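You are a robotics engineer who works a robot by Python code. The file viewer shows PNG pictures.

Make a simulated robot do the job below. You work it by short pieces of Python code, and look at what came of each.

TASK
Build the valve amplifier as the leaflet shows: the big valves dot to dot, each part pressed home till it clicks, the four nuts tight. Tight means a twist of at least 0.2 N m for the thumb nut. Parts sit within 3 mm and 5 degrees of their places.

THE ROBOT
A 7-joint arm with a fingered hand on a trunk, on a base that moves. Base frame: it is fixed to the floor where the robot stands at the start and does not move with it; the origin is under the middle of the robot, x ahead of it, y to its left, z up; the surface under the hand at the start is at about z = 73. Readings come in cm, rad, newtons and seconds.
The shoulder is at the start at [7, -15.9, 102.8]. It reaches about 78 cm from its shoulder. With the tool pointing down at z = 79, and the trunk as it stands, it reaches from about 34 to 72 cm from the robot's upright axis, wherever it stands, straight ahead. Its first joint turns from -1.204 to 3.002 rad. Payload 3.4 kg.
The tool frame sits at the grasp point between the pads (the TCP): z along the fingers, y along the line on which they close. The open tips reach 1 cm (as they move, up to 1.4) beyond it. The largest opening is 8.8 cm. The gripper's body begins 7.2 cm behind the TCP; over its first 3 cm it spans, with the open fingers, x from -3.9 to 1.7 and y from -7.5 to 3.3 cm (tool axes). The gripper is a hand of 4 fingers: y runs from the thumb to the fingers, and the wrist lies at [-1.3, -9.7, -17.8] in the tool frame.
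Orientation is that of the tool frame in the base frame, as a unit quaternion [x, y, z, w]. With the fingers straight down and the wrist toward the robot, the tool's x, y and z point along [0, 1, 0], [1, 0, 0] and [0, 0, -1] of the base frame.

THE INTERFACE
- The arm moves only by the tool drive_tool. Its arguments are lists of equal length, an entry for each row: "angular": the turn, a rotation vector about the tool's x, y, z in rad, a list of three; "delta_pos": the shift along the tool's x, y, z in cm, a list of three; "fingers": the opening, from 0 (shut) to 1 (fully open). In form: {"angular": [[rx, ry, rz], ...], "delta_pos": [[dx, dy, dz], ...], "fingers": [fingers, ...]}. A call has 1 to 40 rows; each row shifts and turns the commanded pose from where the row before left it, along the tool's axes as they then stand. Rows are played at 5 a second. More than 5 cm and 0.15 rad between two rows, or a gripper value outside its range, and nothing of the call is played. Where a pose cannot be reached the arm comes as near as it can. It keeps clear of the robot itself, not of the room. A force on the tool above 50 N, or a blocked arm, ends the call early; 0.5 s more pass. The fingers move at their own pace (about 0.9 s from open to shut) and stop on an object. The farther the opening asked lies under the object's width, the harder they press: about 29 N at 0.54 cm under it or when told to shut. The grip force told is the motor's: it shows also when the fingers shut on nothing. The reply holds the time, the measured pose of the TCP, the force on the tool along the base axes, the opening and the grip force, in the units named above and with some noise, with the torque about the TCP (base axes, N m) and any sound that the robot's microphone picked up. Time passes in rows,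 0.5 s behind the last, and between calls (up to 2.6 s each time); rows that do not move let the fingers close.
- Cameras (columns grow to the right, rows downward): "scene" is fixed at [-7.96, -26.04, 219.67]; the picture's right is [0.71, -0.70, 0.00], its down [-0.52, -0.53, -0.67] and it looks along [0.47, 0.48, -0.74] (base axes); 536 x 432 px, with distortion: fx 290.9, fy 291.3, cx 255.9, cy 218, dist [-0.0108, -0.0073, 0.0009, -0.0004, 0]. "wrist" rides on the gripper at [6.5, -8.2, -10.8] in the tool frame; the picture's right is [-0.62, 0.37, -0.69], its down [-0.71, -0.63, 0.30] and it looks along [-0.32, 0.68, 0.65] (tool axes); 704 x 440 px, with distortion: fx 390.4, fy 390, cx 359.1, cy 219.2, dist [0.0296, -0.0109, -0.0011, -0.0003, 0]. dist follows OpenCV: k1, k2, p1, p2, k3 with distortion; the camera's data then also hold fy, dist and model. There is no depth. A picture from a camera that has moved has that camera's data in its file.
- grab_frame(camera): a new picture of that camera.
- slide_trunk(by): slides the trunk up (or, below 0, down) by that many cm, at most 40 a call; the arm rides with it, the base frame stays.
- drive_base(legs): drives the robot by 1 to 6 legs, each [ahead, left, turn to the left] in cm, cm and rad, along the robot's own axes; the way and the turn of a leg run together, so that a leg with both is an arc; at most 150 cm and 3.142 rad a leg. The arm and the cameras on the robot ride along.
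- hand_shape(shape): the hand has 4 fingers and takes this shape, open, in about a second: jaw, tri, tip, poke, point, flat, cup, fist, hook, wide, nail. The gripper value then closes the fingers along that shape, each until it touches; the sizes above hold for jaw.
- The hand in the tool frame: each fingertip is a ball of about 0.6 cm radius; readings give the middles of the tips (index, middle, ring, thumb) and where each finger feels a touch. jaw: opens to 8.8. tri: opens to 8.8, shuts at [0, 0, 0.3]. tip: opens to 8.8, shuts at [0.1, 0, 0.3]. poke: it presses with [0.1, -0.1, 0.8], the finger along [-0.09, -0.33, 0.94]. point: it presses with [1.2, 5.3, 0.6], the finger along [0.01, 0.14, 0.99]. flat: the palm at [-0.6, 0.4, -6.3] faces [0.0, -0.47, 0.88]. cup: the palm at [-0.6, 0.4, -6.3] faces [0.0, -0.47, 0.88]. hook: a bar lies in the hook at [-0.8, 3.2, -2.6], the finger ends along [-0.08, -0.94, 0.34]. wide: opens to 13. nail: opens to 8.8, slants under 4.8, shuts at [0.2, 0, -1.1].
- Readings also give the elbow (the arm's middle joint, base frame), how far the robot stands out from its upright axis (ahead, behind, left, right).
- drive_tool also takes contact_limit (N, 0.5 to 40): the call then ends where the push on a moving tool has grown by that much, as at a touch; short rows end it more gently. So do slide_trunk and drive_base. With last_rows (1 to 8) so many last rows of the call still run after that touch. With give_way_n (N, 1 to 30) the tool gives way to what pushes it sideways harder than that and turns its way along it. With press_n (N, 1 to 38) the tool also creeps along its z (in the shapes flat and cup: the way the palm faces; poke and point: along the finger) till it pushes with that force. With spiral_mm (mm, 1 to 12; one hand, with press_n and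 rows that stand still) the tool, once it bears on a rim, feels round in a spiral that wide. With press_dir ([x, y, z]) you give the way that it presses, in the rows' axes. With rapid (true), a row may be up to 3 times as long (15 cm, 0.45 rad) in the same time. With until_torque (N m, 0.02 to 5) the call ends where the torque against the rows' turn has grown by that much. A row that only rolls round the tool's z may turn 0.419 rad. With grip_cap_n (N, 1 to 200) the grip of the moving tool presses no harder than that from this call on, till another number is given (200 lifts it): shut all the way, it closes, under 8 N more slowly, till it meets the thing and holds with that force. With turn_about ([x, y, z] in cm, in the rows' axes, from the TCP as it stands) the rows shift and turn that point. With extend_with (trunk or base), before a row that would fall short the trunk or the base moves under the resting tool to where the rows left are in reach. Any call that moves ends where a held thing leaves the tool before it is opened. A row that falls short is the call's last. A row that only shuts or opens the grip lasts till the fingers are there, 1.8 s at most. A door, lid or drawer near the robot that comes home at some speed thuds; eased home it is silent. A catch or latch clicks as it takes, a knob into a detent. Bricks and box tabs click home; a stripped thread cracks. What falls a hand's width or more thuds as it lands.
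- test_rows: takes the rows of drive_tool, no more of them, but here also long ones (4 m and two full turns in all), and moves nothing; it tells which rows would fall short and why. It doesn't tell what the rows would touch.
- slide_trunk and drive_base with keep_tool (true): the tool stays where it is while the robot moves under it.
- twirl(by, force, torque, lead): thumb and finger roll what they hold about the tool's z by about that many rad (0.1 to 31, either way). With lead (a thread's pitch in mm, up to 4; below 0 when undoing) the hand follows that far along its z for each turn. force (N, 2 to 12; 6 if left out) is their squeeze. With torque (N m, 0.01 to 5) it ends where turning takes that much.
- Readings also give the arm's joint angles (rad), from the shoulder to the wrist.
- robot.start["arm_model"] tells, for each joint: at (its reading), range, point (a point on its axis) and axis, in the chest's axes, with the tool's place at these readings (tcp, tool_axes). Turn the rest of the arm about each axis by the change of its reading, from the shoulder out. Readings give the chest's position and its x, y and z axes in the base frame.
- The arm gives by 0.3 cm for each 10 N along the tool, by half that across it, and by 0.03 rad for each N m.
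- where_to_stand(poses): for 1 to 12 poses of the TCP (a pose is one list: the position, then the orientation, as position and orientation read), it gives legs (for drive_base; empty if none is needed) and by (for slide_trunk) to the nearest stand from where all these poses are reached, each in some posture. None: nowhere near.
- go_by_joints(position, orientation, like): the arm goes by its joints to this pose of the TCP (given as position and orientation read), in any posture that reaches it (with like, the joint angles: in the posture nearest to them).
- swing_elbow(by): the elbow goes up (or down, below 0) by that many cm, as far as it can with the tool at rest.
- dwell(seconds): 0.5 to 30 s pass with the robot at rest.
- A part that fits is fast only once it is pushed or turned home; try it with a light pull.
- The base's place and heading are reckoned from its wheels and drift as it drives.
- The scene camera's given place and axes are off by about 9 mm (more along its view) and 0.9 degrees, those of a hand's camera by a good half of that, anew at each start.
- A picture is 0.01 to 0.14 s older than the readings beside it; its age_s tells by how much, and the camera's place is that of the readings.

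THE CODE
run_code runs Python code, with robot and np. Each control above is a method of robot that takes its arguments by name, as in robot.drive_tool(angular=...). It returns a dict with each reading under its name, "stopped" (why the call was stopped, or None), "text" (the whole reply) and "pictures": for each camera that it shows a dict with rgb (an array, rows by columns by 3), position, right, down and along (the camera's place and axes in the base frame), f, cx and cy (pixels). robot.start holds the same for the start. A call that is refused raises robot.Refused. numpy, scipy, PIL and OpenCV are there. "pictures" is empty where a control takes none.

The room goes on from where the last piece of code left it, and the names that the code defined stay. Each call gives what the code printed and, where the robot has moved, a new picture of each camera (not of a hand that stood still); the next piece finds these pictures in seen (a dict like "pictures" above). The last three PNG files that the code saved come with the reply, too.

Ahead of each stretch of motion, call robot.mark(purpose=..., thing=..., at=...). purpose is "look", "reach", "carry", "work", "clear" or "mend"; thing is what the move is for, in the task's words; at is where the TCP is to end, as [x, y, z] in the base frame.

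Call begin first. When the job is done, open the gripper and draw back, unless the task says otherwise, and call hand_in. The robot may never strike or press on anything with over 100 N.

Request:
begin()

```text
The code runs in /workdir/runs/start0.
clock: 0.0
position: [43.35, 14.61, 111.03]
orientation: [0.707, 0.707, 0.0, 0.0]
contact_force: [-0.7, 0.0, -0.6]
wrist_torque: [0.01, 0.0, -0.03]
width: 8.76
grasp_force: 0.1
shape: jaw
fingertips: [[0.48, 4.94, 0.22], [-0.95, 4.97, 0.34], [-2.3, 4.97, 0.02], [0.06, -4.98, 0.12]]
joint angles: [2.459, 0.047, 1.435, 1.405, 1.831, 1.491, -1.81]
elbow: [24.76, -14.59, 124.42]
trunk travel left (down, up): [-65.0, 19.0]
robot x, y, heading: [0.29, 0.19, -0.002]
stands out: [49.8, 22.5, 23.0, 22.6]
chest position: [0.03, 0.02, 102.77]
chest axes: [[1.0, 0.0, -0.0005], [0.0, 1.0, 0.0003], [0.0005, -0.0003, 1.0]]
at 0 s; pictures: scene, wrist
```

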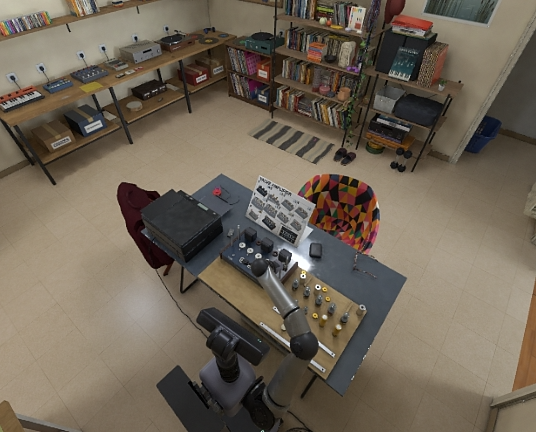

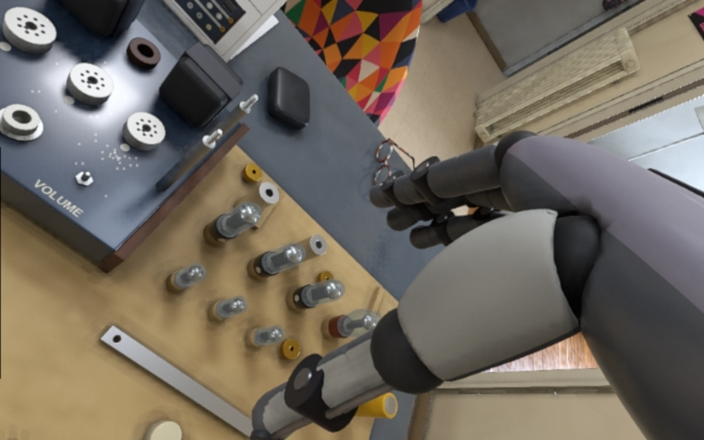

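```python
from PIL import Image
import cv2, json
print(robot.start.keys())
for k,v in robot.start['pictures'].items():
    print(k,{a:(b if a!='rgb' else b.shape) for a,b in v.items()})
print(robot.start['arm_model'])
def save(img,name,box=None,s=1):
    im=Image.fromarray(img)
    if box: im=im.crop(box)
    if s!=1: im=im.resize((int(im.width*s),int(im.height*s)),Image.LANCZOS)
    im.save(name)
P=robot.start['pictures']
save(P['scene']['rgb'],'a.png',(190,160,410,400),5)
save(P['wrist']['rgb'],'b.png',None,2)
import os;print(os.listdir('.'))
```

```text
dict_keys(['stopped', 'text', 'clock', 'position', 'orientation', 'contact_force', 'wrist_torque', 'width', 'grasp_force', 'shape', 'fingertips', 'joint angles', 'elbow', 'trunk travel left (down, up)', 'robot x, y, heading', 'stands out', 'chest position', 'chest axes', 'pictures', 'arm_model'])
scene {'position': array([ -7.96, -26.04, 219.67]), 'right': array([ 0.7111, -0.7031,  0.    ]), 'down': array([-0.5214, -0.5273, -0.6709]), 'along': array([ 0.4717,  0.4771, -0.7415]), 'f': 290.9, 'cx': 255.9, 'cy': 218.0, 'fy': 291.3, 'dist': array([-0.0108, -0.0073,  0.0009, -0.0004,  0.    ]), 'model': 'radial', 'age_s': 0.105, 'rgb': (432, 536, 3)}
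wrist {'position': array([ 35.17,  21.02, 121.85]), 'right': array([ 0.367 , -0.621 ,  0.6926]), 'down': array([-0.6314, -0.7131, -0.3048]), 'along': array([ 0.6831, -0.3254, -0.6537]), 'f': 390.4, 'cx': 359.1, 'cy': 219.2, 'fy': 390.0, 'dist': array([ 0.0296, -0.0109, -0.0011, -0.0003,  0.    ]), 'model': 'radial', 'age_s': 0.095, 'rgb': (440, 704, 3)}
{'at': [2.45899, 0.0466, 1.43484, 1.40516, 1.83085, 1.49138, -1.81008], 'range': [[-1.15192, 2.96706], [-0.40143, 2.56563], [-2.56563, 2.56563], [0.03491, 2.51327], [-2.86234, 2.86234], [-2.00713, 2.00713], [-3.00197, 3.00197]], 'point': [[6.95, -9.18, 0.03], [6.95, -15.85, 0.04], [12.24, -16.23, 6.54], [24.95, -14.32, 21.58], [28.87, -5.85, 24.53], [33.57, 13.39, 26.09], [36.88, 13.39, 21.7]], 'axis': [[0.0, -1.0, 0.0003], [0.7762, -0.0002, -0.6304], [0.6298, -0.0464, 0.7754], [-0.7651, 0.1357, 0.6295], [0.2364, 0.9685, 0.0786], [-0.7756, 0.2368, -0.5851], [0.6022, -0.0003, -0.7983]], 'slides': [False, False, False, False, False, False, False], 'tcp': [43.27, 14.65, 8.31], 'tool_axes': [[0.0, 1.0, -0.0004], [1.0, 0.0, 0.0005], [0.0005, -0.0004, -1.0]]}
['now.json', '.link', '.new', 'a.png', '.mark', '.shown', 'printed.txt', 'pics', 'b.png']
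at 0 s; pictures: a.png, b.png
```

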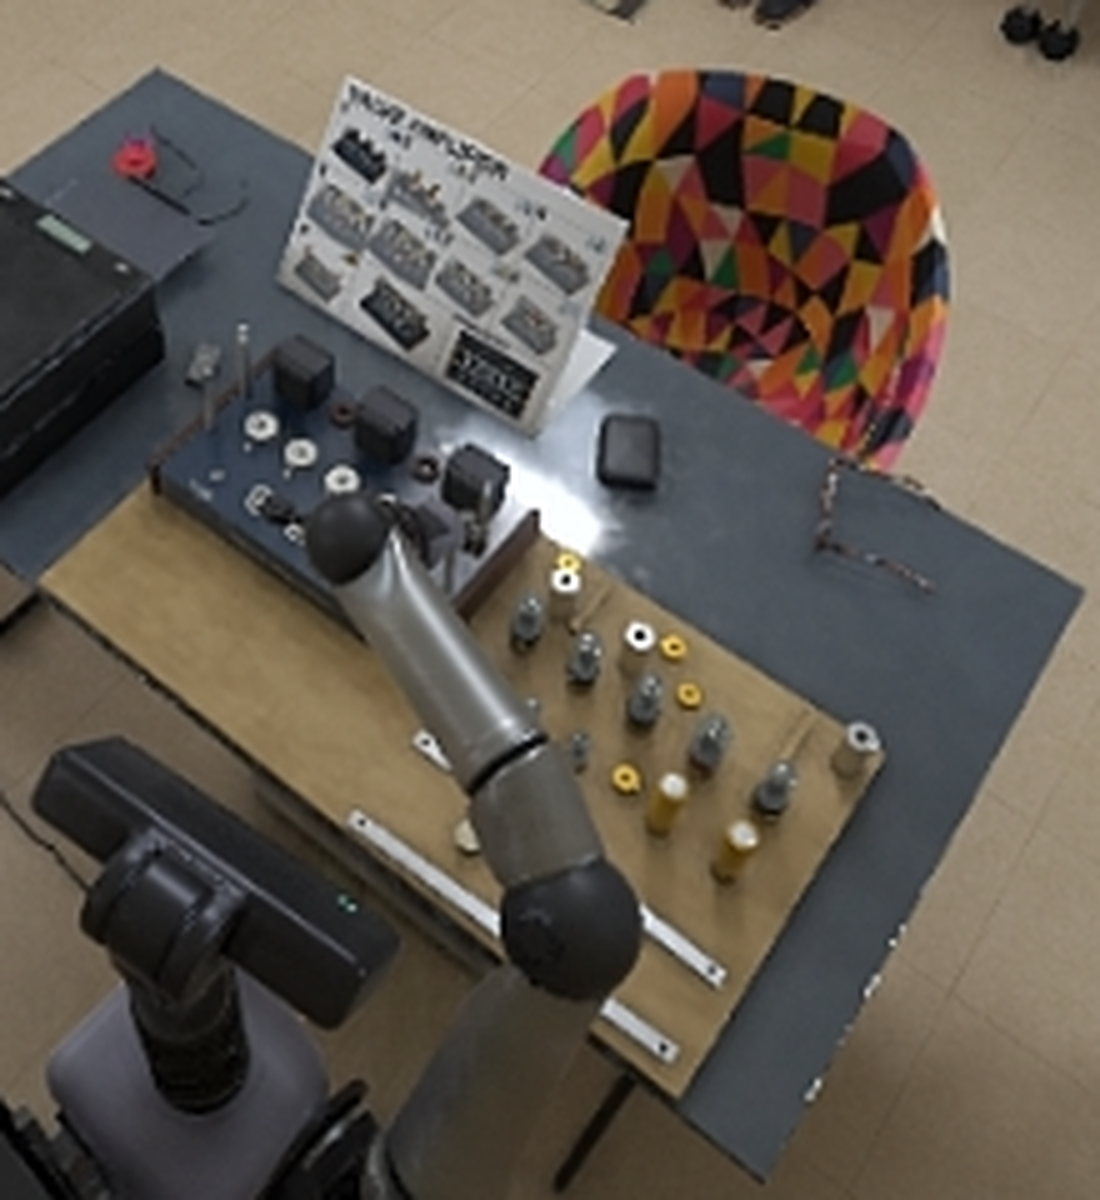

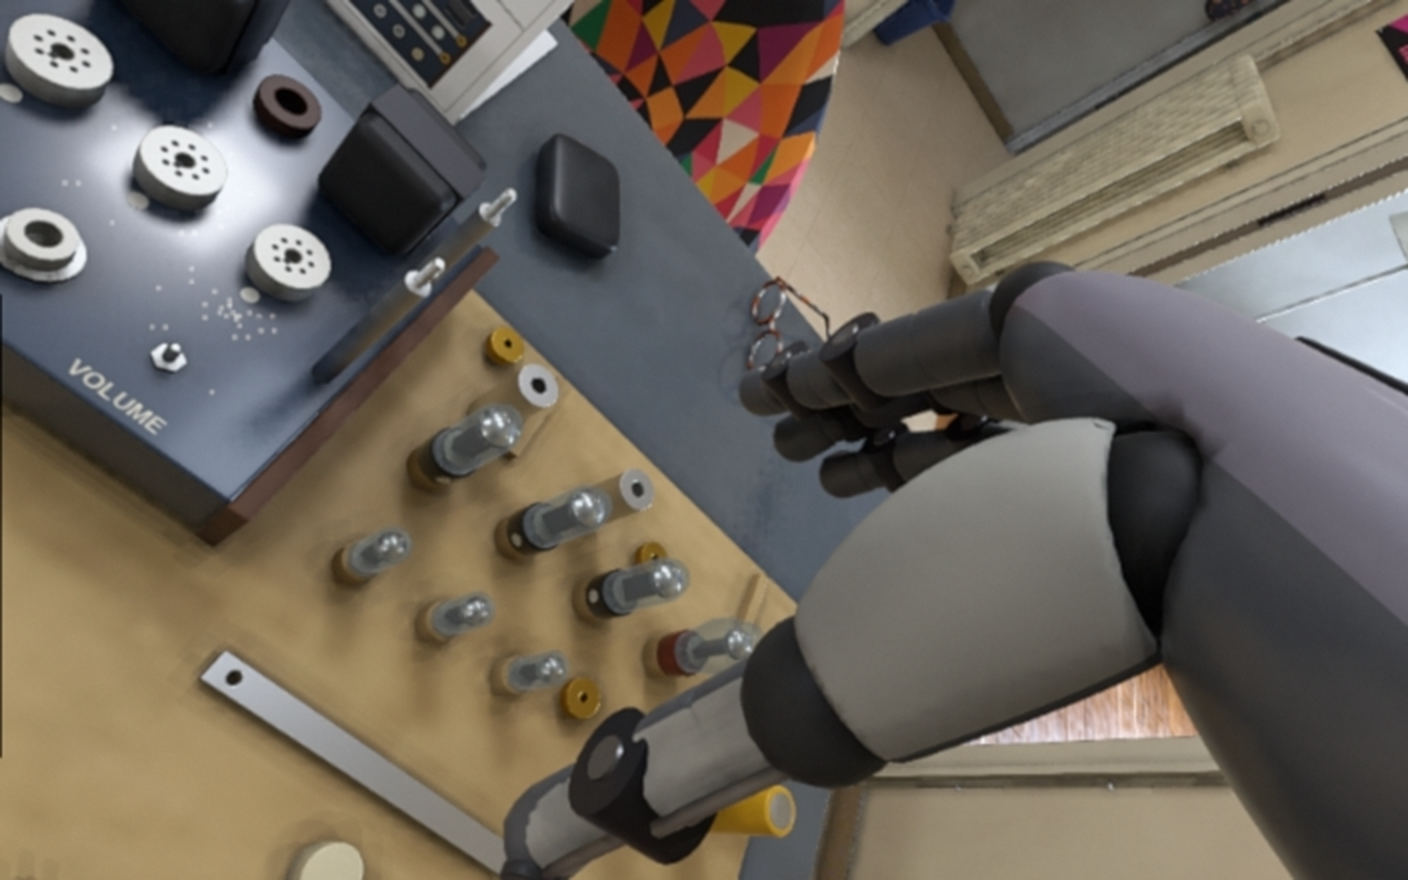

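```python
from scipy.spatial.transform import Rotation as Rot
np.set_printoptions(precision=2,suppress=True,linewidth=150)
def K_(c): return np.array([[c['f'],0,c['cx']],[0,c['fy'],c['cy']],[0,0,1.]])
def Rc(c):
    R=np.array([c['right'],c['down'],c['along']]).T
    U,_,Vt=np.linalg.svd(R); return U@Vt
def ray(c,uv):
    p=cv2.undistortPoints(np.array(uv,float).reshape(-1,1,2),K_(c),np.array(c['dist'],float)).reshape(-1,2)
    d=np.c_[p,np.ones(len(p))]@Rc(c).T
    d/=np.linalg.norm(d,axis=1)[:,None]
    return d[0] if np.ndim(uv)==1 else d
def onz(c,uv,z):
    d=ray(c,uv); o=np.array(c['position'])
    if d.ndim==1: return o+d*(z-o[2])/d[2]
    return o+d*((z-o[2])/d[:,2])[:,None]
def proj(c,X):
    X=np.array(X,float); one=X.ndim==1
    Y=(X.reshape(-1,3)-c['position'])@Rc(c)
    p,_=cv2.projectPoints(Y,np.zeros(3),np.zeros(3),K_(c),np.array(c['dist'],float))
    p=p.reshape(-1,2); return p[0] if one else p
def tri(obs):
    A=np.zeros((3,3));b=np.zeros(3)
    for c,uv in obs:
        d=ray(c,uv);M=np.eye(3)-np.outer(d,d);A+=M;b+=M@c['position']
    X=np.linalg.solve(A,b)
    return X,[np.round(proj(c,X)-uv,1) for c,uv in obs]
S0=P['scene'];W0=P['wrist']
def sa(x,y): return (190+x/5-0.4,160+y/5-0.4)
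def wb(x,y): return (x/2-.25,y/2-.25)
for n,s,w in [('nut1',(568,562),(505,344)),('nut4',(625,777),(582,697)),('bar hole',(425,742),(234,677)),('sp1',(565,580),(538,385)),('sp2',(639,635),(636,488)),('case',(629,450),(580,190)),('chassis BR',(535,512),(492,250)),('leaflet BR',(535,436),(452,124))]:
    print(n,*tri([(S0,sa(*s)),(W0,wb(*w))]))
for n,s in [('leafBL',(277,281)),('leafBR',(535,436)),('boardFL',(40,578)),('boardFR',(682,1095)),('boardBR',(885,765)),('tableFR',(765,1180)),('tableBR',(1083,592)),('tableBL',(158,68))]:
    print(n,onz(S0,sa(*s),73))
```

```text
nut1 [72.44 17.33 76.96] [array([-0.1,  0.8]), array([ 1.1, -3. ])]
nut4 [56.97 -2.48 76.59] [array([-0.6,  0.8]), array([ 2.5, -3.1])]
bar hole [45.79 14.7  76.05] [array([-0.3,  0.2]), array([ 2. , -1.1])]
sp1 [67.44 14.54 82.5 ] [array([-0.1,  0.6]), array([ 1.1, -2.5])]
sp2 [67.8   4.92 82.27] [array([-0.3,  0.9]), array([ 1.6, -3.1])]
case [90.19 22.05 76.59] [array([0.2, 0.7]), array([ 0.1, -2.7])]
chassis BR [71.92 22.42 82.71] [array([0. , 0.3]), array([ 0.2, -1.3])]
leaflet BR [84.2  31.62 75.93] [array([0.2, 0.7]), array([-0.4, -3.2])]
leafBL [81.46 75.01 73.  ]
leafBR [86.39 33.25 73.  ]
boardFL [30.13 60.37 73.  ]
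boardFR [ 38.89 -24.05  73.  ]
boardBR [ 79.67 -20.38  73.  ]
tableFR [ 38.55 -33.28  73.  ]
tableBR [114.2  -25.49  73.  ]
tableBL [ 99.38 121.53  73.  ]
at 0 s; pictures: none, as the robot has not moved
```

```python
from scipy.optimize import least_squares, minimize
BL=onz(S0,sa(277,281),73.5);BR=onz(S0,sa(535,436),73.5)
e=(BR-BL)/np.linalg.norm(BR-BL); nb=np.array([-e[1],e[0],0]); print(np.linalg.norm(BR-BL),e,nb)
def f(p):
    u=p[0]*(np.cos(p[1])*np.array([0,0,1])+np.sin(p[1])*nb)
    return np.r_[proj(S0,BL+u)-sa(350,76),proj(S0,BR+u)-sa(627,222)]
r=least_squares(f,[30,.3]);print(r.x,r.fun)
u=r.x[0]*(np.cos(r.x[1])*np.array([0,0,1])+np.sin(r.x[1])*nb)
LEAF=np.array([BL+u,BR+u,BR,BL]);print(LEAF)
st=robot.start
R0=Rot.from_quat(st['orientation']).as_matrix();p0=np.array(st['position'])
CAM_t=R0.T@(W0['position']-p0);CAM_R=R0.T@Rc(W0);print(CAM_t,CAM_R.T)
def camat(p,R):
    c={k:v for k,v in W0.items() if k!='rgb'}
    c['position']=p+R@CAM_t; M=R@CAM_R
    c['right'],c['down'],c['along']=M.T
    return c
freepoly=np.array([[5,5],[699,5],[699,150],[520,120],[360,175],[365,320],[240,400],[240,435],[5,435]],np.float32)
def cost(x,w):
    R=Rot.from_rotvec(x[3:]).as_matrix()@R0;c=camat(x[:3],R);uv=proj(c,LEAF)
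    pts=np.concatenate([np.linspace(uv[i],uv[(i+1)%4],8) for i in range(4)])
    pen=sum(max(0,8-cv2.pointPolygonTest(freepoly,(float(a),float(b)),True))**2 for a,b in pts)
    A=cv2.contourArea(uv.astype(np.float32))
    return -np.log(A+1)+pen*.002+w*np.sum(x[3:]**2)+max(0,101-x[2])**2*.1
for w in (.1,.3,.8):
    r=minimize(cost,[55,40,108,0,-.3,.3],args=(w,),method='Powell')
    r=minimize(cost,r.x,args=(w,),method='Nelder-Mead',options=dict(maxiter=4000))
    x=r.x;R=Rot.from_rotvec(x[3:]).as_matrix()@R0;c=camat(x[:3],R)
    print(w,x,c['position'],proj(c,LEAF).ravel(),R[:,2])
```

```text
41.914026590286866 [ 0.12 -0.99  0.  ] [0.99 0.12 0.  ]
[29.96  0.54] [-0.44  0.25  0.56 -0.14]
[[ 96.34  76.46  99.26]
 [101.25  34.84  99.26]
 [ 86.07  33.04  73.5 ]
 [ 81.16  74.67  73.5 ]]
[  6.41  -8.18 -10.82] [[-0.62  0.37 -0.69]
 [-0.71 -0.63  0.3 ]
 [-0.33  0.68  0.65]]
0.1 [ 56.41  49.36 100.94  -0.43  -0.62   0.47] [ 41.82  52.72 101.93] [315.87  27.64 357.89 316.27 137.42 401.88  36.04  12.7 ] [ 0.64 -0.24 -0.73]
0.3 [ 49.05  40.04 100.97  -0.3   -0.73   0.44] [ 34.31  42.8  101.32] [259.79  12.99 335.45 265.85 144.93 352.4   12.72  12.98] [ 0.7  -0.11 -0.71]
0.8 [ 72.46  66.07 120.09  -0.53   0.09   0.27] [ 62.97  74.97 127.56] [296.19  12.7  357.89 316.27 173.19 333.16  12.64  56.09] [-0.01 -0.51 -0.86]
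at 0 s; pictures: none, as the robot has not moved
```

```python
rng=np.random.default_rng(0)
for w in (.15,.4):
  best=[]
  for k in range(5):
    x0=np.array([66,50,104,-.4,-.4,.5])+rng.normal(size=6)*[3,3,2,.15,.15,.15]
    r=minimize(cost,x0,args=(w,),method='Nelder-Mead',options=dict(maxiter=2500,adaptive=True))
    best.append((r.fun,r.x))
  best.sort(key=lambda a:a[0]);x=best[0][1]
  R=Rot.from_rotvec(x[3:]).as_matrix()@R0;c=camat(x[:3],R)
  print(w,best[0][0],x,c['position'],proj(c,LEAF).ravel(),R[:,2])
q0=list(st['orientation'])
for ps in ([[66,58,90]+q0,[52,56,80]+q0,[66,25,90]+q0,[50,30,80]+q0],[[75,-18,80]+q0,[62,-15,80]+q0,[72,17,77]+q0,[40,0,76]+q0],[[66,58,90]+q0,[75,-18,80]+q0,[40,0,76]+q0]):
    print(robot.where_to_stand(poses=ps)['text'])
```

```text
0.15 -11.427822147923825 [ 74.85  30.85 106.98  -0.08  -0.52   0.89] [ 60.98  27.18 111.39] [279.08  12.82 357.24 316.19  12.98 405.06  12.85  13.01] [ 0.46  0.15 -0.87]
0.4 -11.212743935135265 [ 61.42  61.1  105.11  -0.59  -0.37   0.31] [ 48.46  68.24 107.58] [345.68  12.92 357.27 316.07 143.13 378.99  12.66  12.88] [ 0.42 -0.48 -0.77]
legs: [[15.0, 45.0, 0.0]]
by: 10.0
legs: [[22.5, 30.0, 0.0]]
by: 10.0
legs: [[22.5, 37.5, 0.0]]
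by: 0.0
at 0 s; pictures: scene, wrist
```

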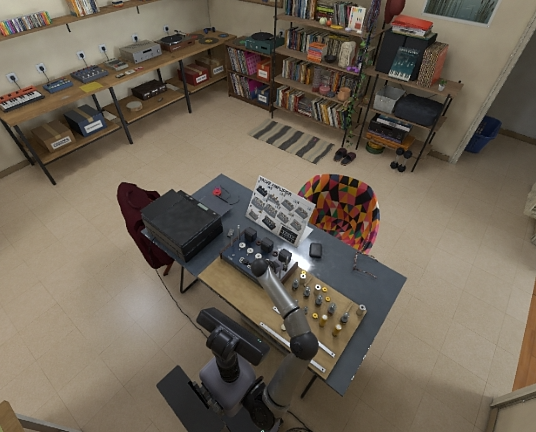

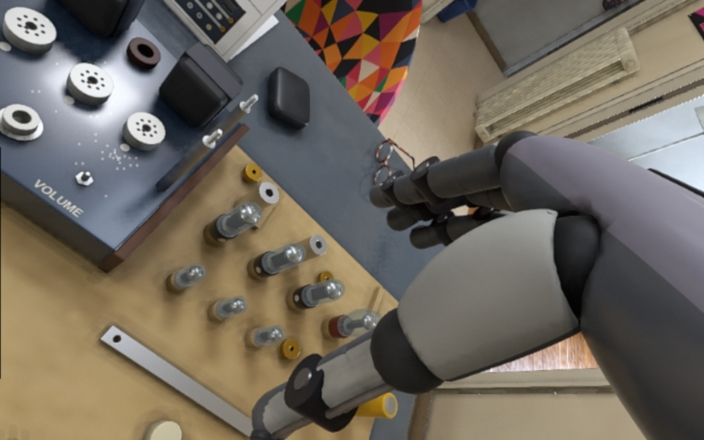

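```python
AM=robot.start['arm_model'];Q0=np.array(AM['at']);PT=np.array(AM['point']);AX=np.array(AM['axis']);AX/=np.linalg.norm(AX,axis=1)[:,None];RG=np.array(AM['range'])
T0p=np.array(AM['tcp']);T0R=np.array(AM['tool_axes']).T
def rod(a,t):
    Kx=np.array([[0,-a[2],a[1]],[a[2],0,-a[0]],[-a[1],a[0],0]]);return np.eye(3)+np.sin(t)*Kx+(1-np.cos(t))*Kx@Kx
def fk(q,full=False):
    R=np.eye(3);t=np.zeros(3);pts=[];axs=[]
    for i in range(7):
        pts.append(R@PT[i]+t);axs.append(R@AX[i])
        Ri=rod(AX[i],q[i]-Q0[i]);t=t+R@(PT[i]-Ri@PT[i]);R=R@Ri
    if full: return R@T0p+t,R@T0R,np.array(pts),np.array(axs)
    return R@T0p+t,R@T0R
def ik(p,R,q0,marg=.05):
    def f(q):
        a,b=fk(q);return np.r_[(a-p),20*Rot.from_matrix(b@R.T).as_rotvec(),.05*(q-q0)]
    r=least_squares(f,np.clip(q0,RG[:,0]+marg+1e-3,RG[:,1]-marg-1e-3),bounds=(RG[:,0]+marg,RG[:,1]-marg),max_nfev=60)
    return r.x,np.linalg.norm(r.fun[:6])
print(np.linalg.norm(PT[3]-PT[1]),np.linalg.norm(PT[5]-PT[3]),T0R.T@(PT[5]-T0p),T0R.T@(PT[6]-T0p))
def Rz(a): return Rot.from_rotvec([0,0,a]).as_matrix()
def avg(cam,n=8):
    fr=[robot.grab_frame(camera=cam) for _ in range(n)]
    fr=[f['pictures'][cam] for f in fr]
    c=dict(fr[-1]);c['rgb']=np.mean([f['rgb'] for f in fr],0).round().astype(np.uint8)
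    for k in('position','right','down','along'): c[k]=np.mean([f[k] for f in fr],0)
    return c
S0=avg('scene');W0=avg('wrist');print(W0['position'],W0['along'])
im=(255*(S0['rgb']/255.)**.6).astype(np.uint8)
save(im,'a.png',(120,240,380,432),5)
save(S0['rgb'],'b.png',(235,168,325,255),12)
```

```text
28.112497220986967 29.36815622404648 [ -1.27  -9.69 -17.78] [ -1.27  -6.38 -13.39]
[ 35.17  21.02 121.85] [ 0.68 -0.33 -0.65]
at 0 s; pictures: a.png, b.png
```

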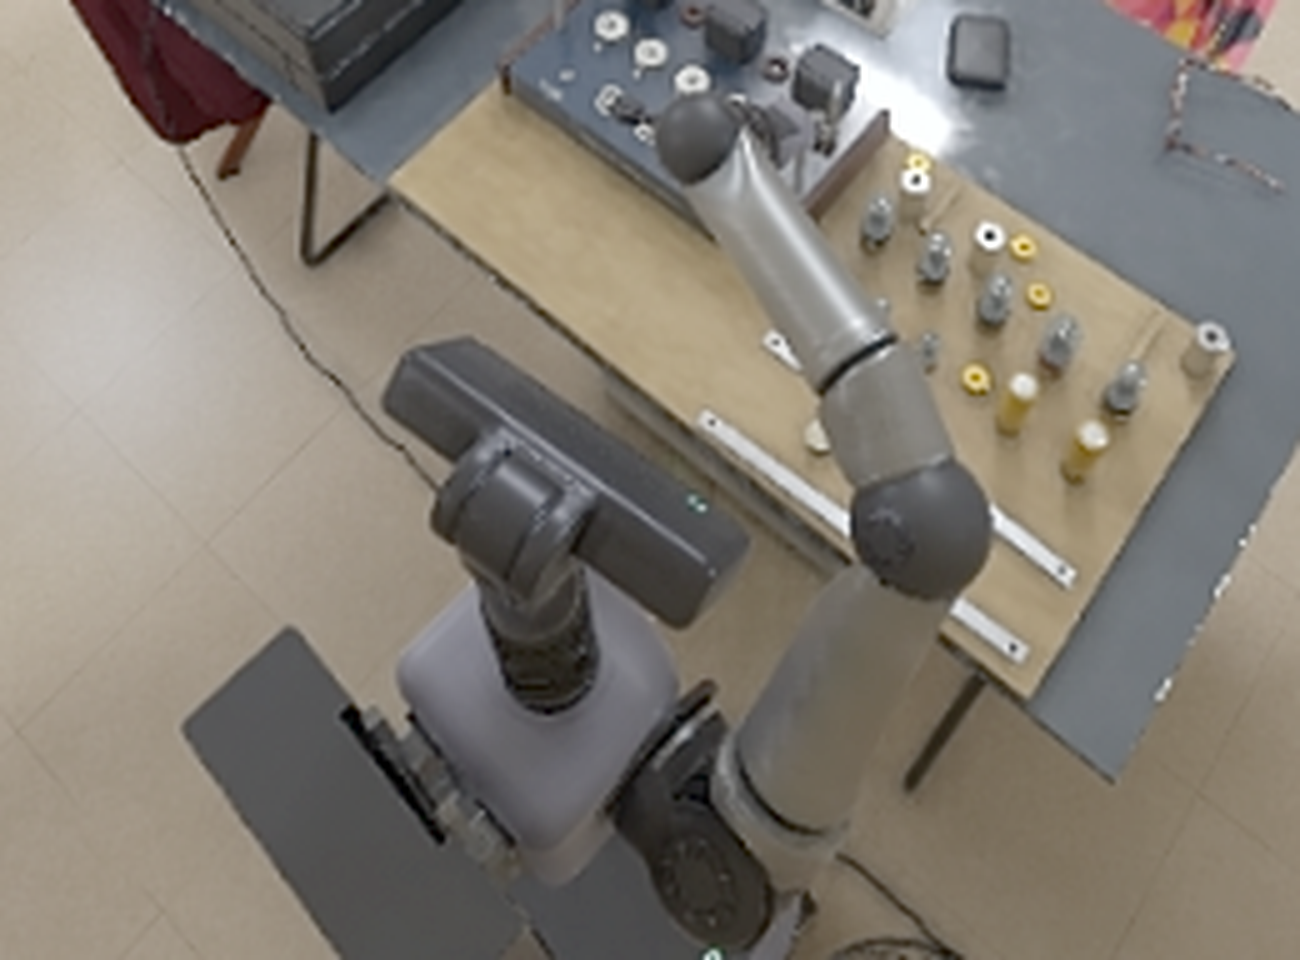

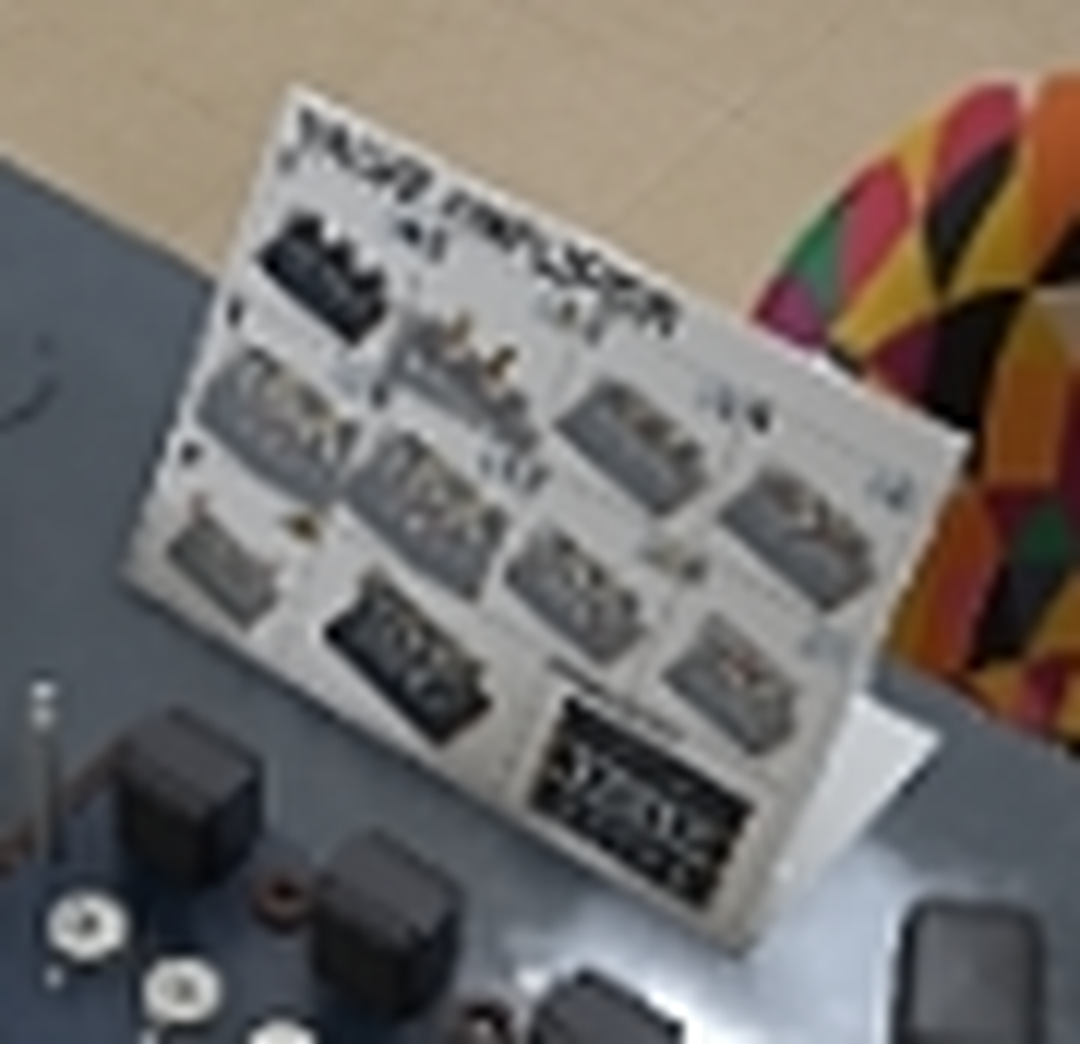

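```python
def sb(x,y): return (120+x/5-.4,240+y/5-.4)
print('legs',onz(S0,sb(910,790),0),onz(S0,sb(310,262),0),onz(S0,sb(975,680),30),onz(S0,sb(385,200),0))
for z in (20,25,30): print('base front',z,onz(S0,sb(610,385),z),onz(S0,sb(830,570),z),onz(S0,sb(185,725),z))
print('table edge',onz(S0,sb(385,180),73),onz(S0,sb(1115,780),73))
tg={'postL':(66,58,90),'knobL':(50,54,82),'sockL':(58,54,88),'sockR':(62,29,88),'can':(75,-17,80),'valve':(62,-14,81),'nut':(72,17,76),'small':(53,14,78),'bar1':(36,-3,75),'bar2':(47,-2,75),'knob':(41,3,76)}
for b in ([16,34,103],[20,34,106],[20,40,106]):
    print(b)
    for n,p in tg.items():
        s=''
        for a in np.arange(-1.6,2.1,.4):
            ok=False
            for qi in (Q0,np.array([1.2,.6,.5,1.5,1.,.8,-.5])):
                q,e_=ik(np.array(p)-b,Rz(a)@R0,qi)
                if e_<.1: ok=True;break
            s+='#' if ok else '.'
        print('  ',n.ljust(6),s)
```

```text
legs [ 41.66 -18.52   0.  ] [29.97 99.88  0.  ] [ 49.14 -17.73  30.  ] [ 45.86 100.51   0.  ]
base front 20 [45.67 42.62 20.  ] [49.12  4.12 20.  ] [-20.64  47.55  20.  ]
base front 25 [44.33 40.9  25.  ] [47.69  3.36 25.  ] [-20.33  45.7   25.  ]
base front 30 [42.99 39.18 30.  ] [46.26  2.6  30.  ] [-20.01  43.86  30.  ]
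table edge [29.56 60.56 73.  ] [ 38.55 -33.28  73.  ]
[16, 34, 103]
   postL  ....###.#.
   knobL  ...#####.#
   sockL  ...#######
   sockR  ##########
   can    ####......
   valve  ####.###..
   nut    ##########
   small  ##...#####
   bar1   ....######
   bar2   ##.#######
   knob   ......####
[20, 34, 106]
   postL  ....######
   knobL  ...#######
   sockL  ...#######
   sockR  ##########
   can    ######....
   valve  ####.#####
   nut    ##########
   small  #.....####
   bar1   ....######
   bar2   #..#######
   knob   ......####
[20, 40, 106]
   postL  ..########
   knobL  ##########
   sockL  ##########
   sockR  ##########
   can    ###.......
   valve  ####.##...
   nut    ##########
   small  #....#####
   bar1   ..########
   bar2   ##########
   knob   ....######
at 0 s; pictures: none, as the robot has not moved
```

```python
S0=avg('scene',20)
im=(255*(S0['rgb']/255.)**.55).astype(np.uint8)
save(im,'a.png',(225,295,335,405),10)
for z in (0,40,55,62,68): print(z,onz(S0,sb(610,385),z),onz(S0,sb(830,570),z))
```

```text
0 [51.05 49.49 -0.  ] [54.84  7.14  0.  ]
40 [40.3  35.74 40.  ] [43.4   1.09 40.  ]
55 [36.27 30.58 55.  ] [39.12 -1.17 55.  ]
62 [34.39 28.17 62.  ] [37.12 -2.23 62.  ]
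68 [32.78 26.11 68.  ] [35.4  -3.13 68.  ]
at 0 s; pictures: a.png
```

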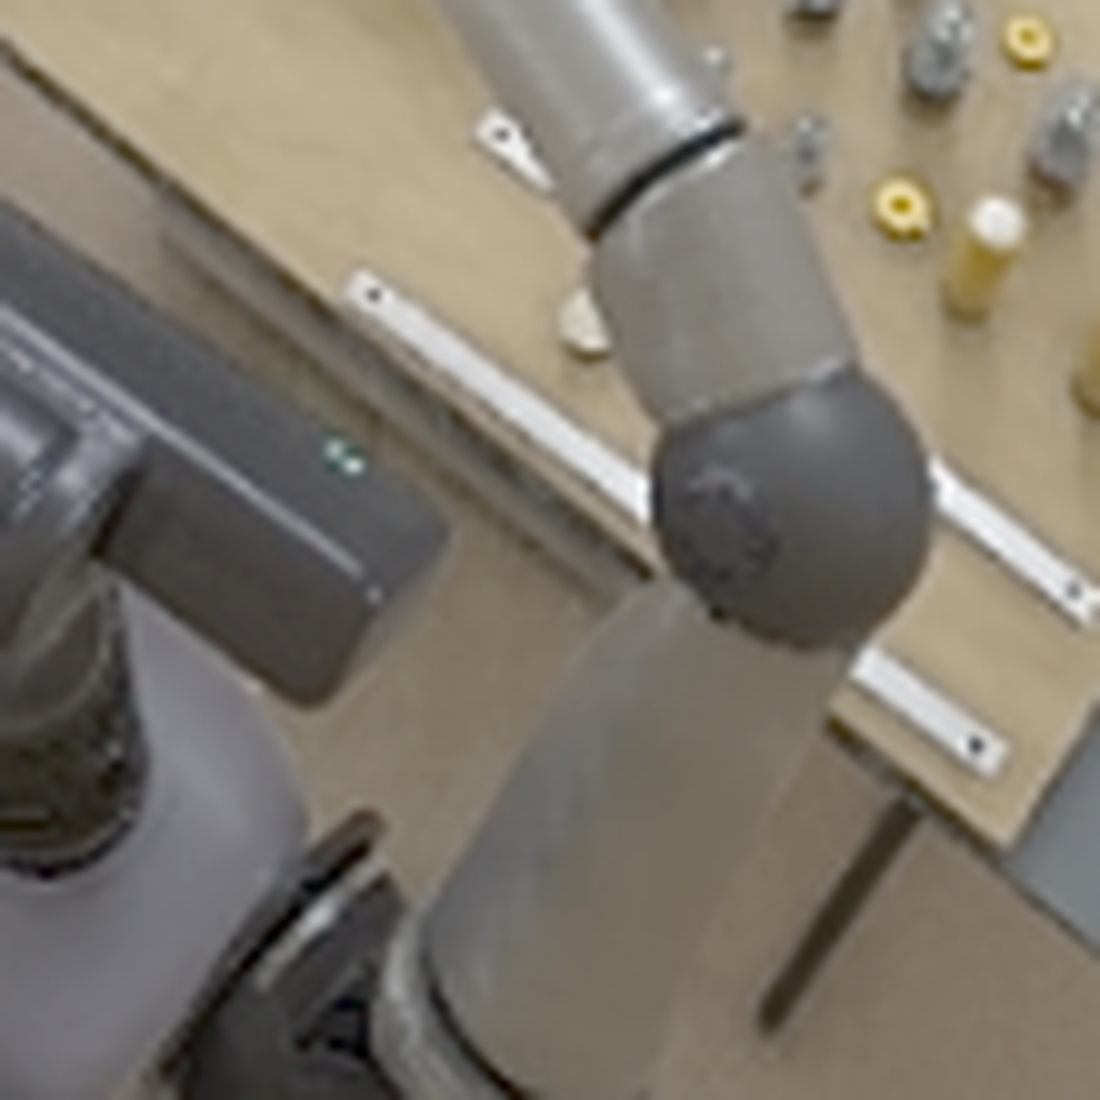

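```python
ST=dict(robot.start)
def upd(r,show=True):
    global ST
    ST=r
    if show:
        keys=['clock','position','contact_force','wrist_torque','width','grasp_force']
        print(' '.join(f"{k}={r.get(k)}" for k in keys),'| stopped:',r['stopped'])
        for l in r['text'].split('\n'):
            if l.split(':')[0] not in keys+['orientation','shape','fingertips','joint angles','elbow','trunk travel left (down, up)','robot x, y, heading','stands out','chest position','chest axes'] and l.strip(): print('   >',l)
    return r
def pose(): return np.array(ST['position'],float),Rot.from_quat(ST['orientation']).as_matrix()
robot.mark(purpose='look',thing='leaflet',at=[61.4,50.5,111])
r=upd(robot.drive_base(legs=[[18,36,0]]));print(r['text'])
```

```text
clock=2.6 position=[60.87, 51.46, 110.98] contact_force=[0.8, -0.9, -0.1] wrist_torque=[0.0, -0.03, -0.01] width=8.76 grasp_force=0.1 | stopped: None
clock: 2.6
position: [60.87, 51.46, 110.98]
orientation: [0.704, 0.71, 0.001, -0.001]
contact_force: [0.8, -0.9, -0.1]
wrist_torque: [0.0, -0.03, -0.01]
width: 8.76
grasp_force: 0.1
shape: jaw
fingertips: [[0.48, 4.94, 0.22], [-0.95, 4.97, 0.34], [-2.3, 4.97, 0.02], [0.06, -4.98, 0.12]]
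joint angles: [2.459, 0.047, 1.435, 1.405, 1.831, 1.492, -1.81]
elbow: [42.82, 22.62, 124.17]
trunk travel left (down, up): [-65.0, 19.0]
robot x, y, heading: [17.65, 36.36, 0.01]
stands out: [49.7, 22.8, 24.3, 24.5]
chest position: [17.55, 36.28, 102.7]
chest axes: [[1.0, 0.0077, 0.0], [-0.0077, 1.0, 0.0013], [0.0, -0.0013, 1.0]]
at 3 s; pictures: scene, wrist
```

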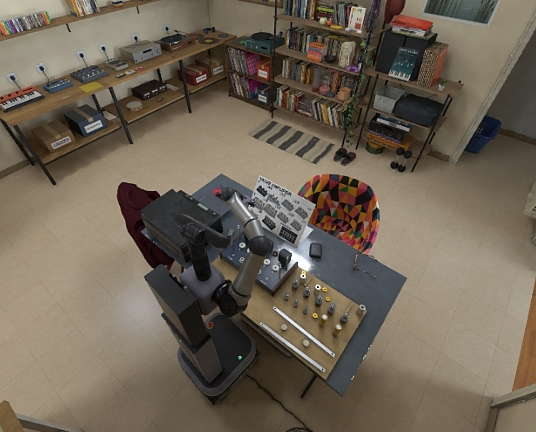

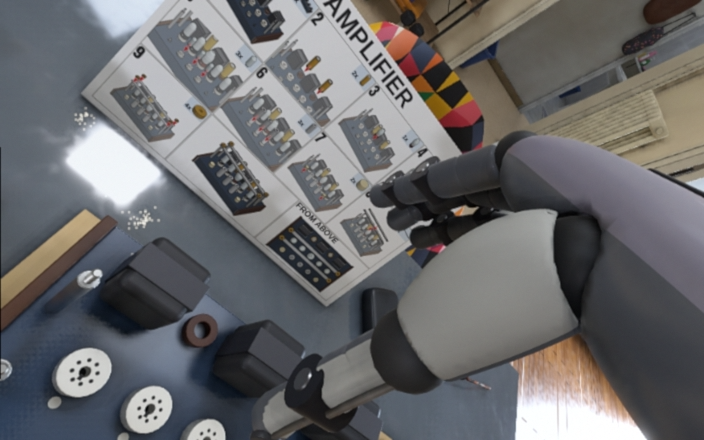

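```python
W1=avg('wrist',12);S1=avg('scene',16)
def rect(c,quad,size):
    w,h=size;U,V=np.meshgrid(np.linspace(0,1,w),np.linspace(0,1,h))
    X=quad[0]+U[...,None]*(quad[1]-quad[0])+V[...,None]*(quad[3]-quad[0])
    uv=proj(c,X.reshape(-1,3)).reshape(h,w,2).astype(np.float32)
    return cv2.remap(c['rgb'],uv[...,0],uv[...,1],cv2.INTER_LANCZOS4)
m=LEAF.mean(0)
def sharp(im,s=3,a=1.0):
    b=cv2.GaussianBlur(im.astype(np.float32),(0,0),s);return np.clip(im+a*(im-b),0,255).astype(np.uint8)
save(sharp(rect(W1,m+(LEAF-m)*1.15,(1600,1130)),5),'a.png')
save(S1['rgb'],'b.png',(215,225,375,385),7)
```

```text
at 3 s; pictures: a.png, b.png
```

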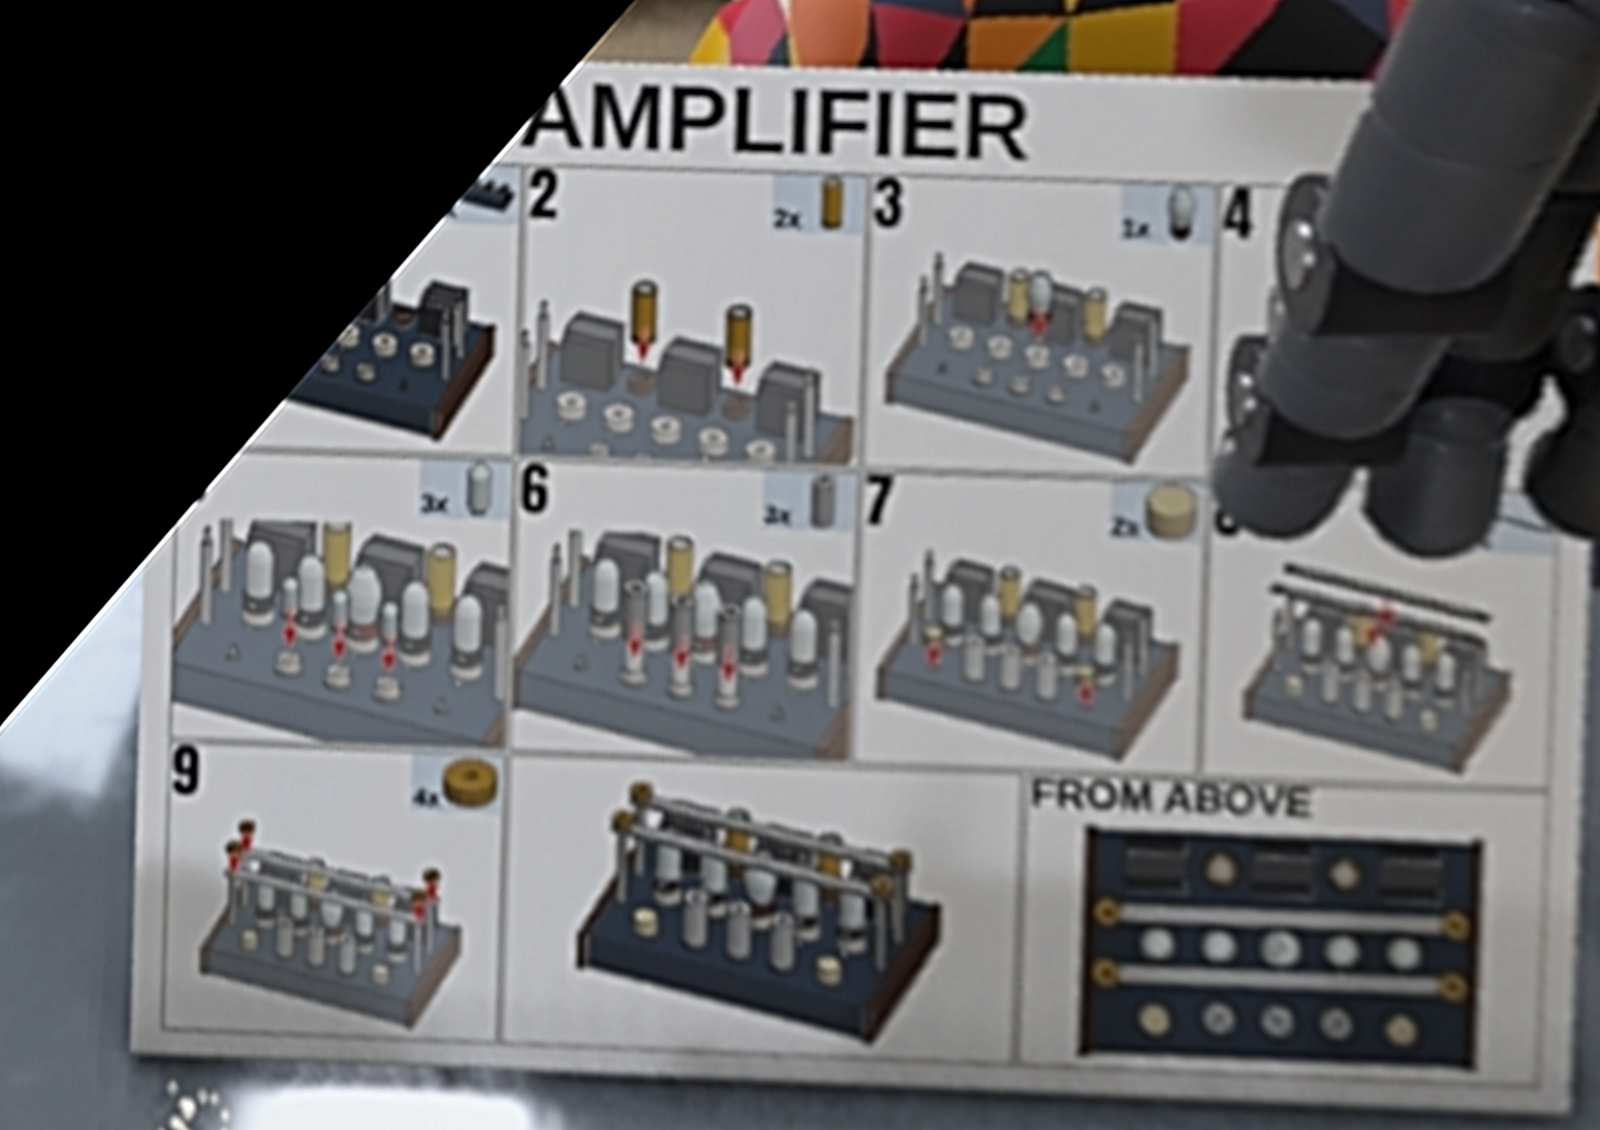

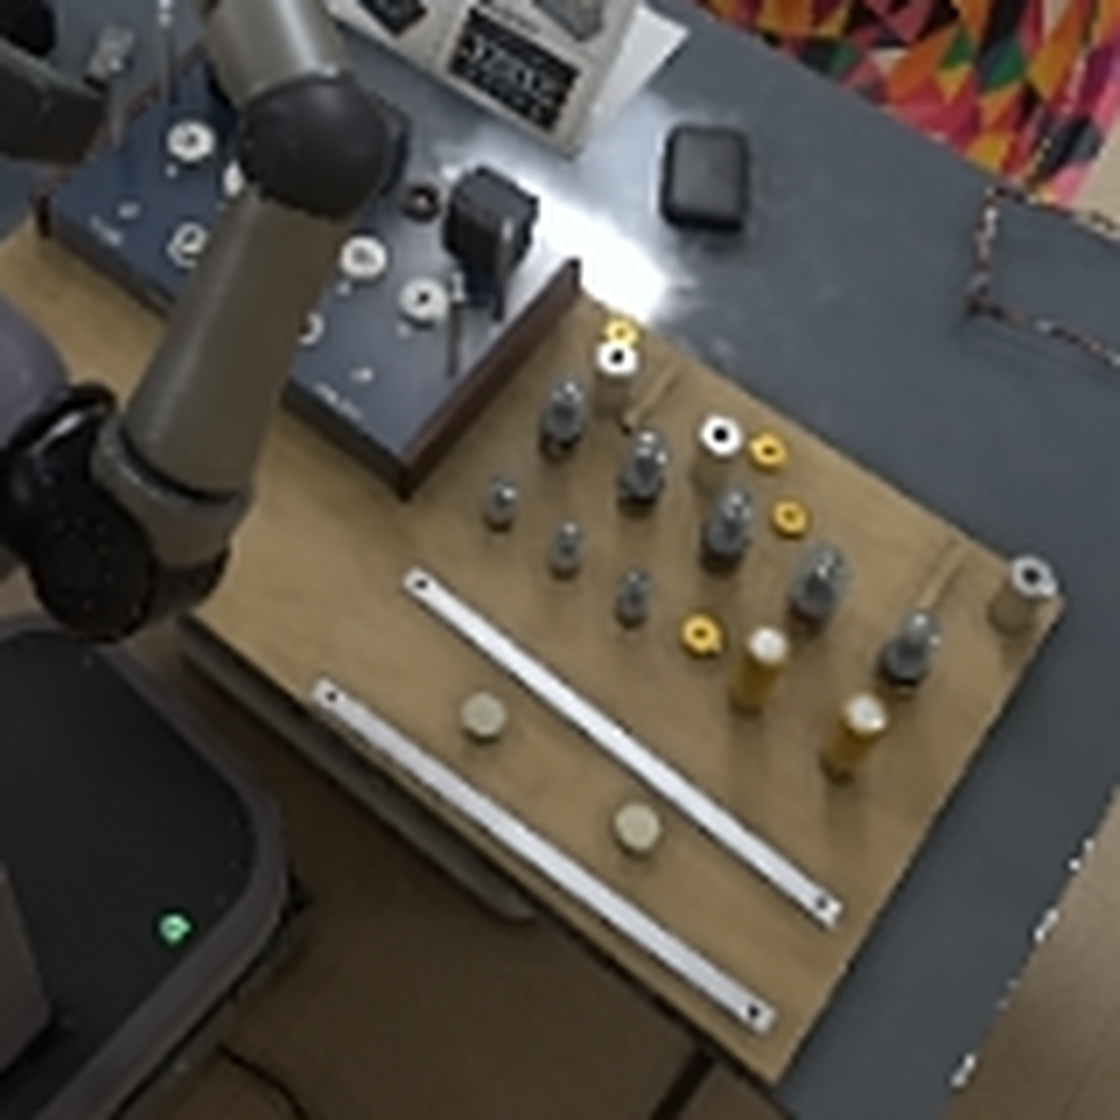

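```python
g=robot.grab_frame(camera='wrist');print(g['text'][:600], list(g.keys()))
from scipy.spatial.transform import Slerp
from scipy.interpolate import PchipInterpolator
def rows_from(poses,start=None):
    p,R=start if start is not None else pose()
    A=[];D=[]
    for p1,R1 in poses:
        D.append((R.T@(p1-p)).tolist());A.append(Rot.from_matrix(R.T@R1).as_rotvec().tolist());p,R=p1,R1
    return A,D
def path(wps,v=3.5,w=.12,start=None,ease=True,nmin=1):
    p,R=start if start is not None else pose()
    ps=[p];Rs=[R]
    for a,b in wps: ps.append(np.array(a,float));Rs.append(Rs[-1] if b is None else b)
    rv=[np.zeros(3)]
    L=[0]
    for i in range(1,len(ps)):
        L.append(L[-1]+max(np.linalg.norm(ps[i]-ps[i-1])/v,np.linalg.norm(Rot.from_matrix(Rs[i-1].T@Rs[i]).as_rotvec())/w,1e-3))
    L=np.array(L);fp=PchipInterpolator(L,np.array(ps));sl=Slerp(L,Rot.from_matrix(np.array(Rs)))
    n=max(nmin,int(np.ceil(L[-1]+(1.2 if ease and L[-1]>1.5 else 0))))
    while True:
        wt=np.ones(n)
        if ease and n>=3: wt[0]=wt[-1]=.45
        s=np.clip(np.cumsum(wt)/wt.sum()*L[-1],0,L[-1])
        out=[(fp(t),sl(t).as_matrix()) for t in s]
        A,D=rows_from(out,(p,R))
        if max(np.linalg.norm(D,axis=1))<4.9 and max(np.linalg.norm(A,axis=1))<.148: return out
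        n+=1
FING=1.0
def go(wps,f=None,v=3.5,w=.12,test=False,show=True,fspan=(0,1),hold=0,nmin=1,ease=True,**kw):
    global FING
    out=path(wps,v,w,ease=ease,nmin=nmin);out+= [out[-1]]*hold
    A,D=rows_from(out);n=len(A)
    f1=FING if f is None else f
    t=np.clip(((np.arange(n)+1)/n-fspan[0])/max(1e-6,fspan[1]-fspan[0]),0,1)
    F=(FING+(f1-FING)*t).tolist()
    if test:
        r=robot.test_rows(angular=A,delta_pos=D,fingers=F);print(n,'rows:',r['text']);return r
    assert n<=40,n
    r=robot.drive_tool(angular=A,delta_pos=D,fingers=F,**kw);FING=f1
    return upd(r,show)
VIEWS={}
def snap(name,n=8):
    c=avg('wrist',n);c['tp'],c['tR']=pose();c['st']={k:v for k,v in ST.items() if k!='pictures'};VIEWS[name]=c;return c
W0['tp'],W0['tR']=p0,R0;W1['tp'],W1['tR']=pose();VIEWS['W0']=W0;VIEWS['W1']=W1
print(W1['tR'].T@(W1['position']-W1['tp']),(W1['tR'].T@Rc(W1)).T)
def sc(x,y): return (215+(x+.5)/7-.5,225+(y+.5)/7-.5)
for n,s in [('cap1 top',(767,645)),('cap2 top',(865,713))]: print(n,onz(S1,sc(*s),81.5))
for n,s in [('cap1 foot',(748,700)),('cap2 foot',(843,765))]: print(n,onz(S1,sc(*s),75))
go([((54,38,103),R0),((54,20,100),R0),((53,3,96),R0),((56,-8,90),R0)],test=True)
```

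```text
taken ['stopped', 'text', 'taken', 'pictures']
[  6.54  -8.24 -10.91] [[-0.62  0.37 -0.69]
 [-0.71 -0.63  0.3 ]
 [-0.33  0.68  0.65]]
cap1 top [57.9  -7.09 81.5 ]
cap2 top [ 58.76 -14.73  81.5 ]
cap1 foot [56.69 -7.69 75.  ]
cap2 foot [ 57.69 -15.25  75.  ]
20 rows: would fall short: row 19, 20 (row 19: joint 7 at its end (1 is at the shoulder); short by 3.5 cm and 0.0 rad; another posture of the arm reaches the last pose; with extend_with the robot looks for a place from which the rows are in reach)
fingertips at the last pose, as now bent (base frame): [[60.8, -7.5, 90.0], [60.9, -8.9, 89.9], [60.9, -10.3, 90.2], [50.9, -8.0, 90.1]]
at 3 s; pictures: scene, wrist
```

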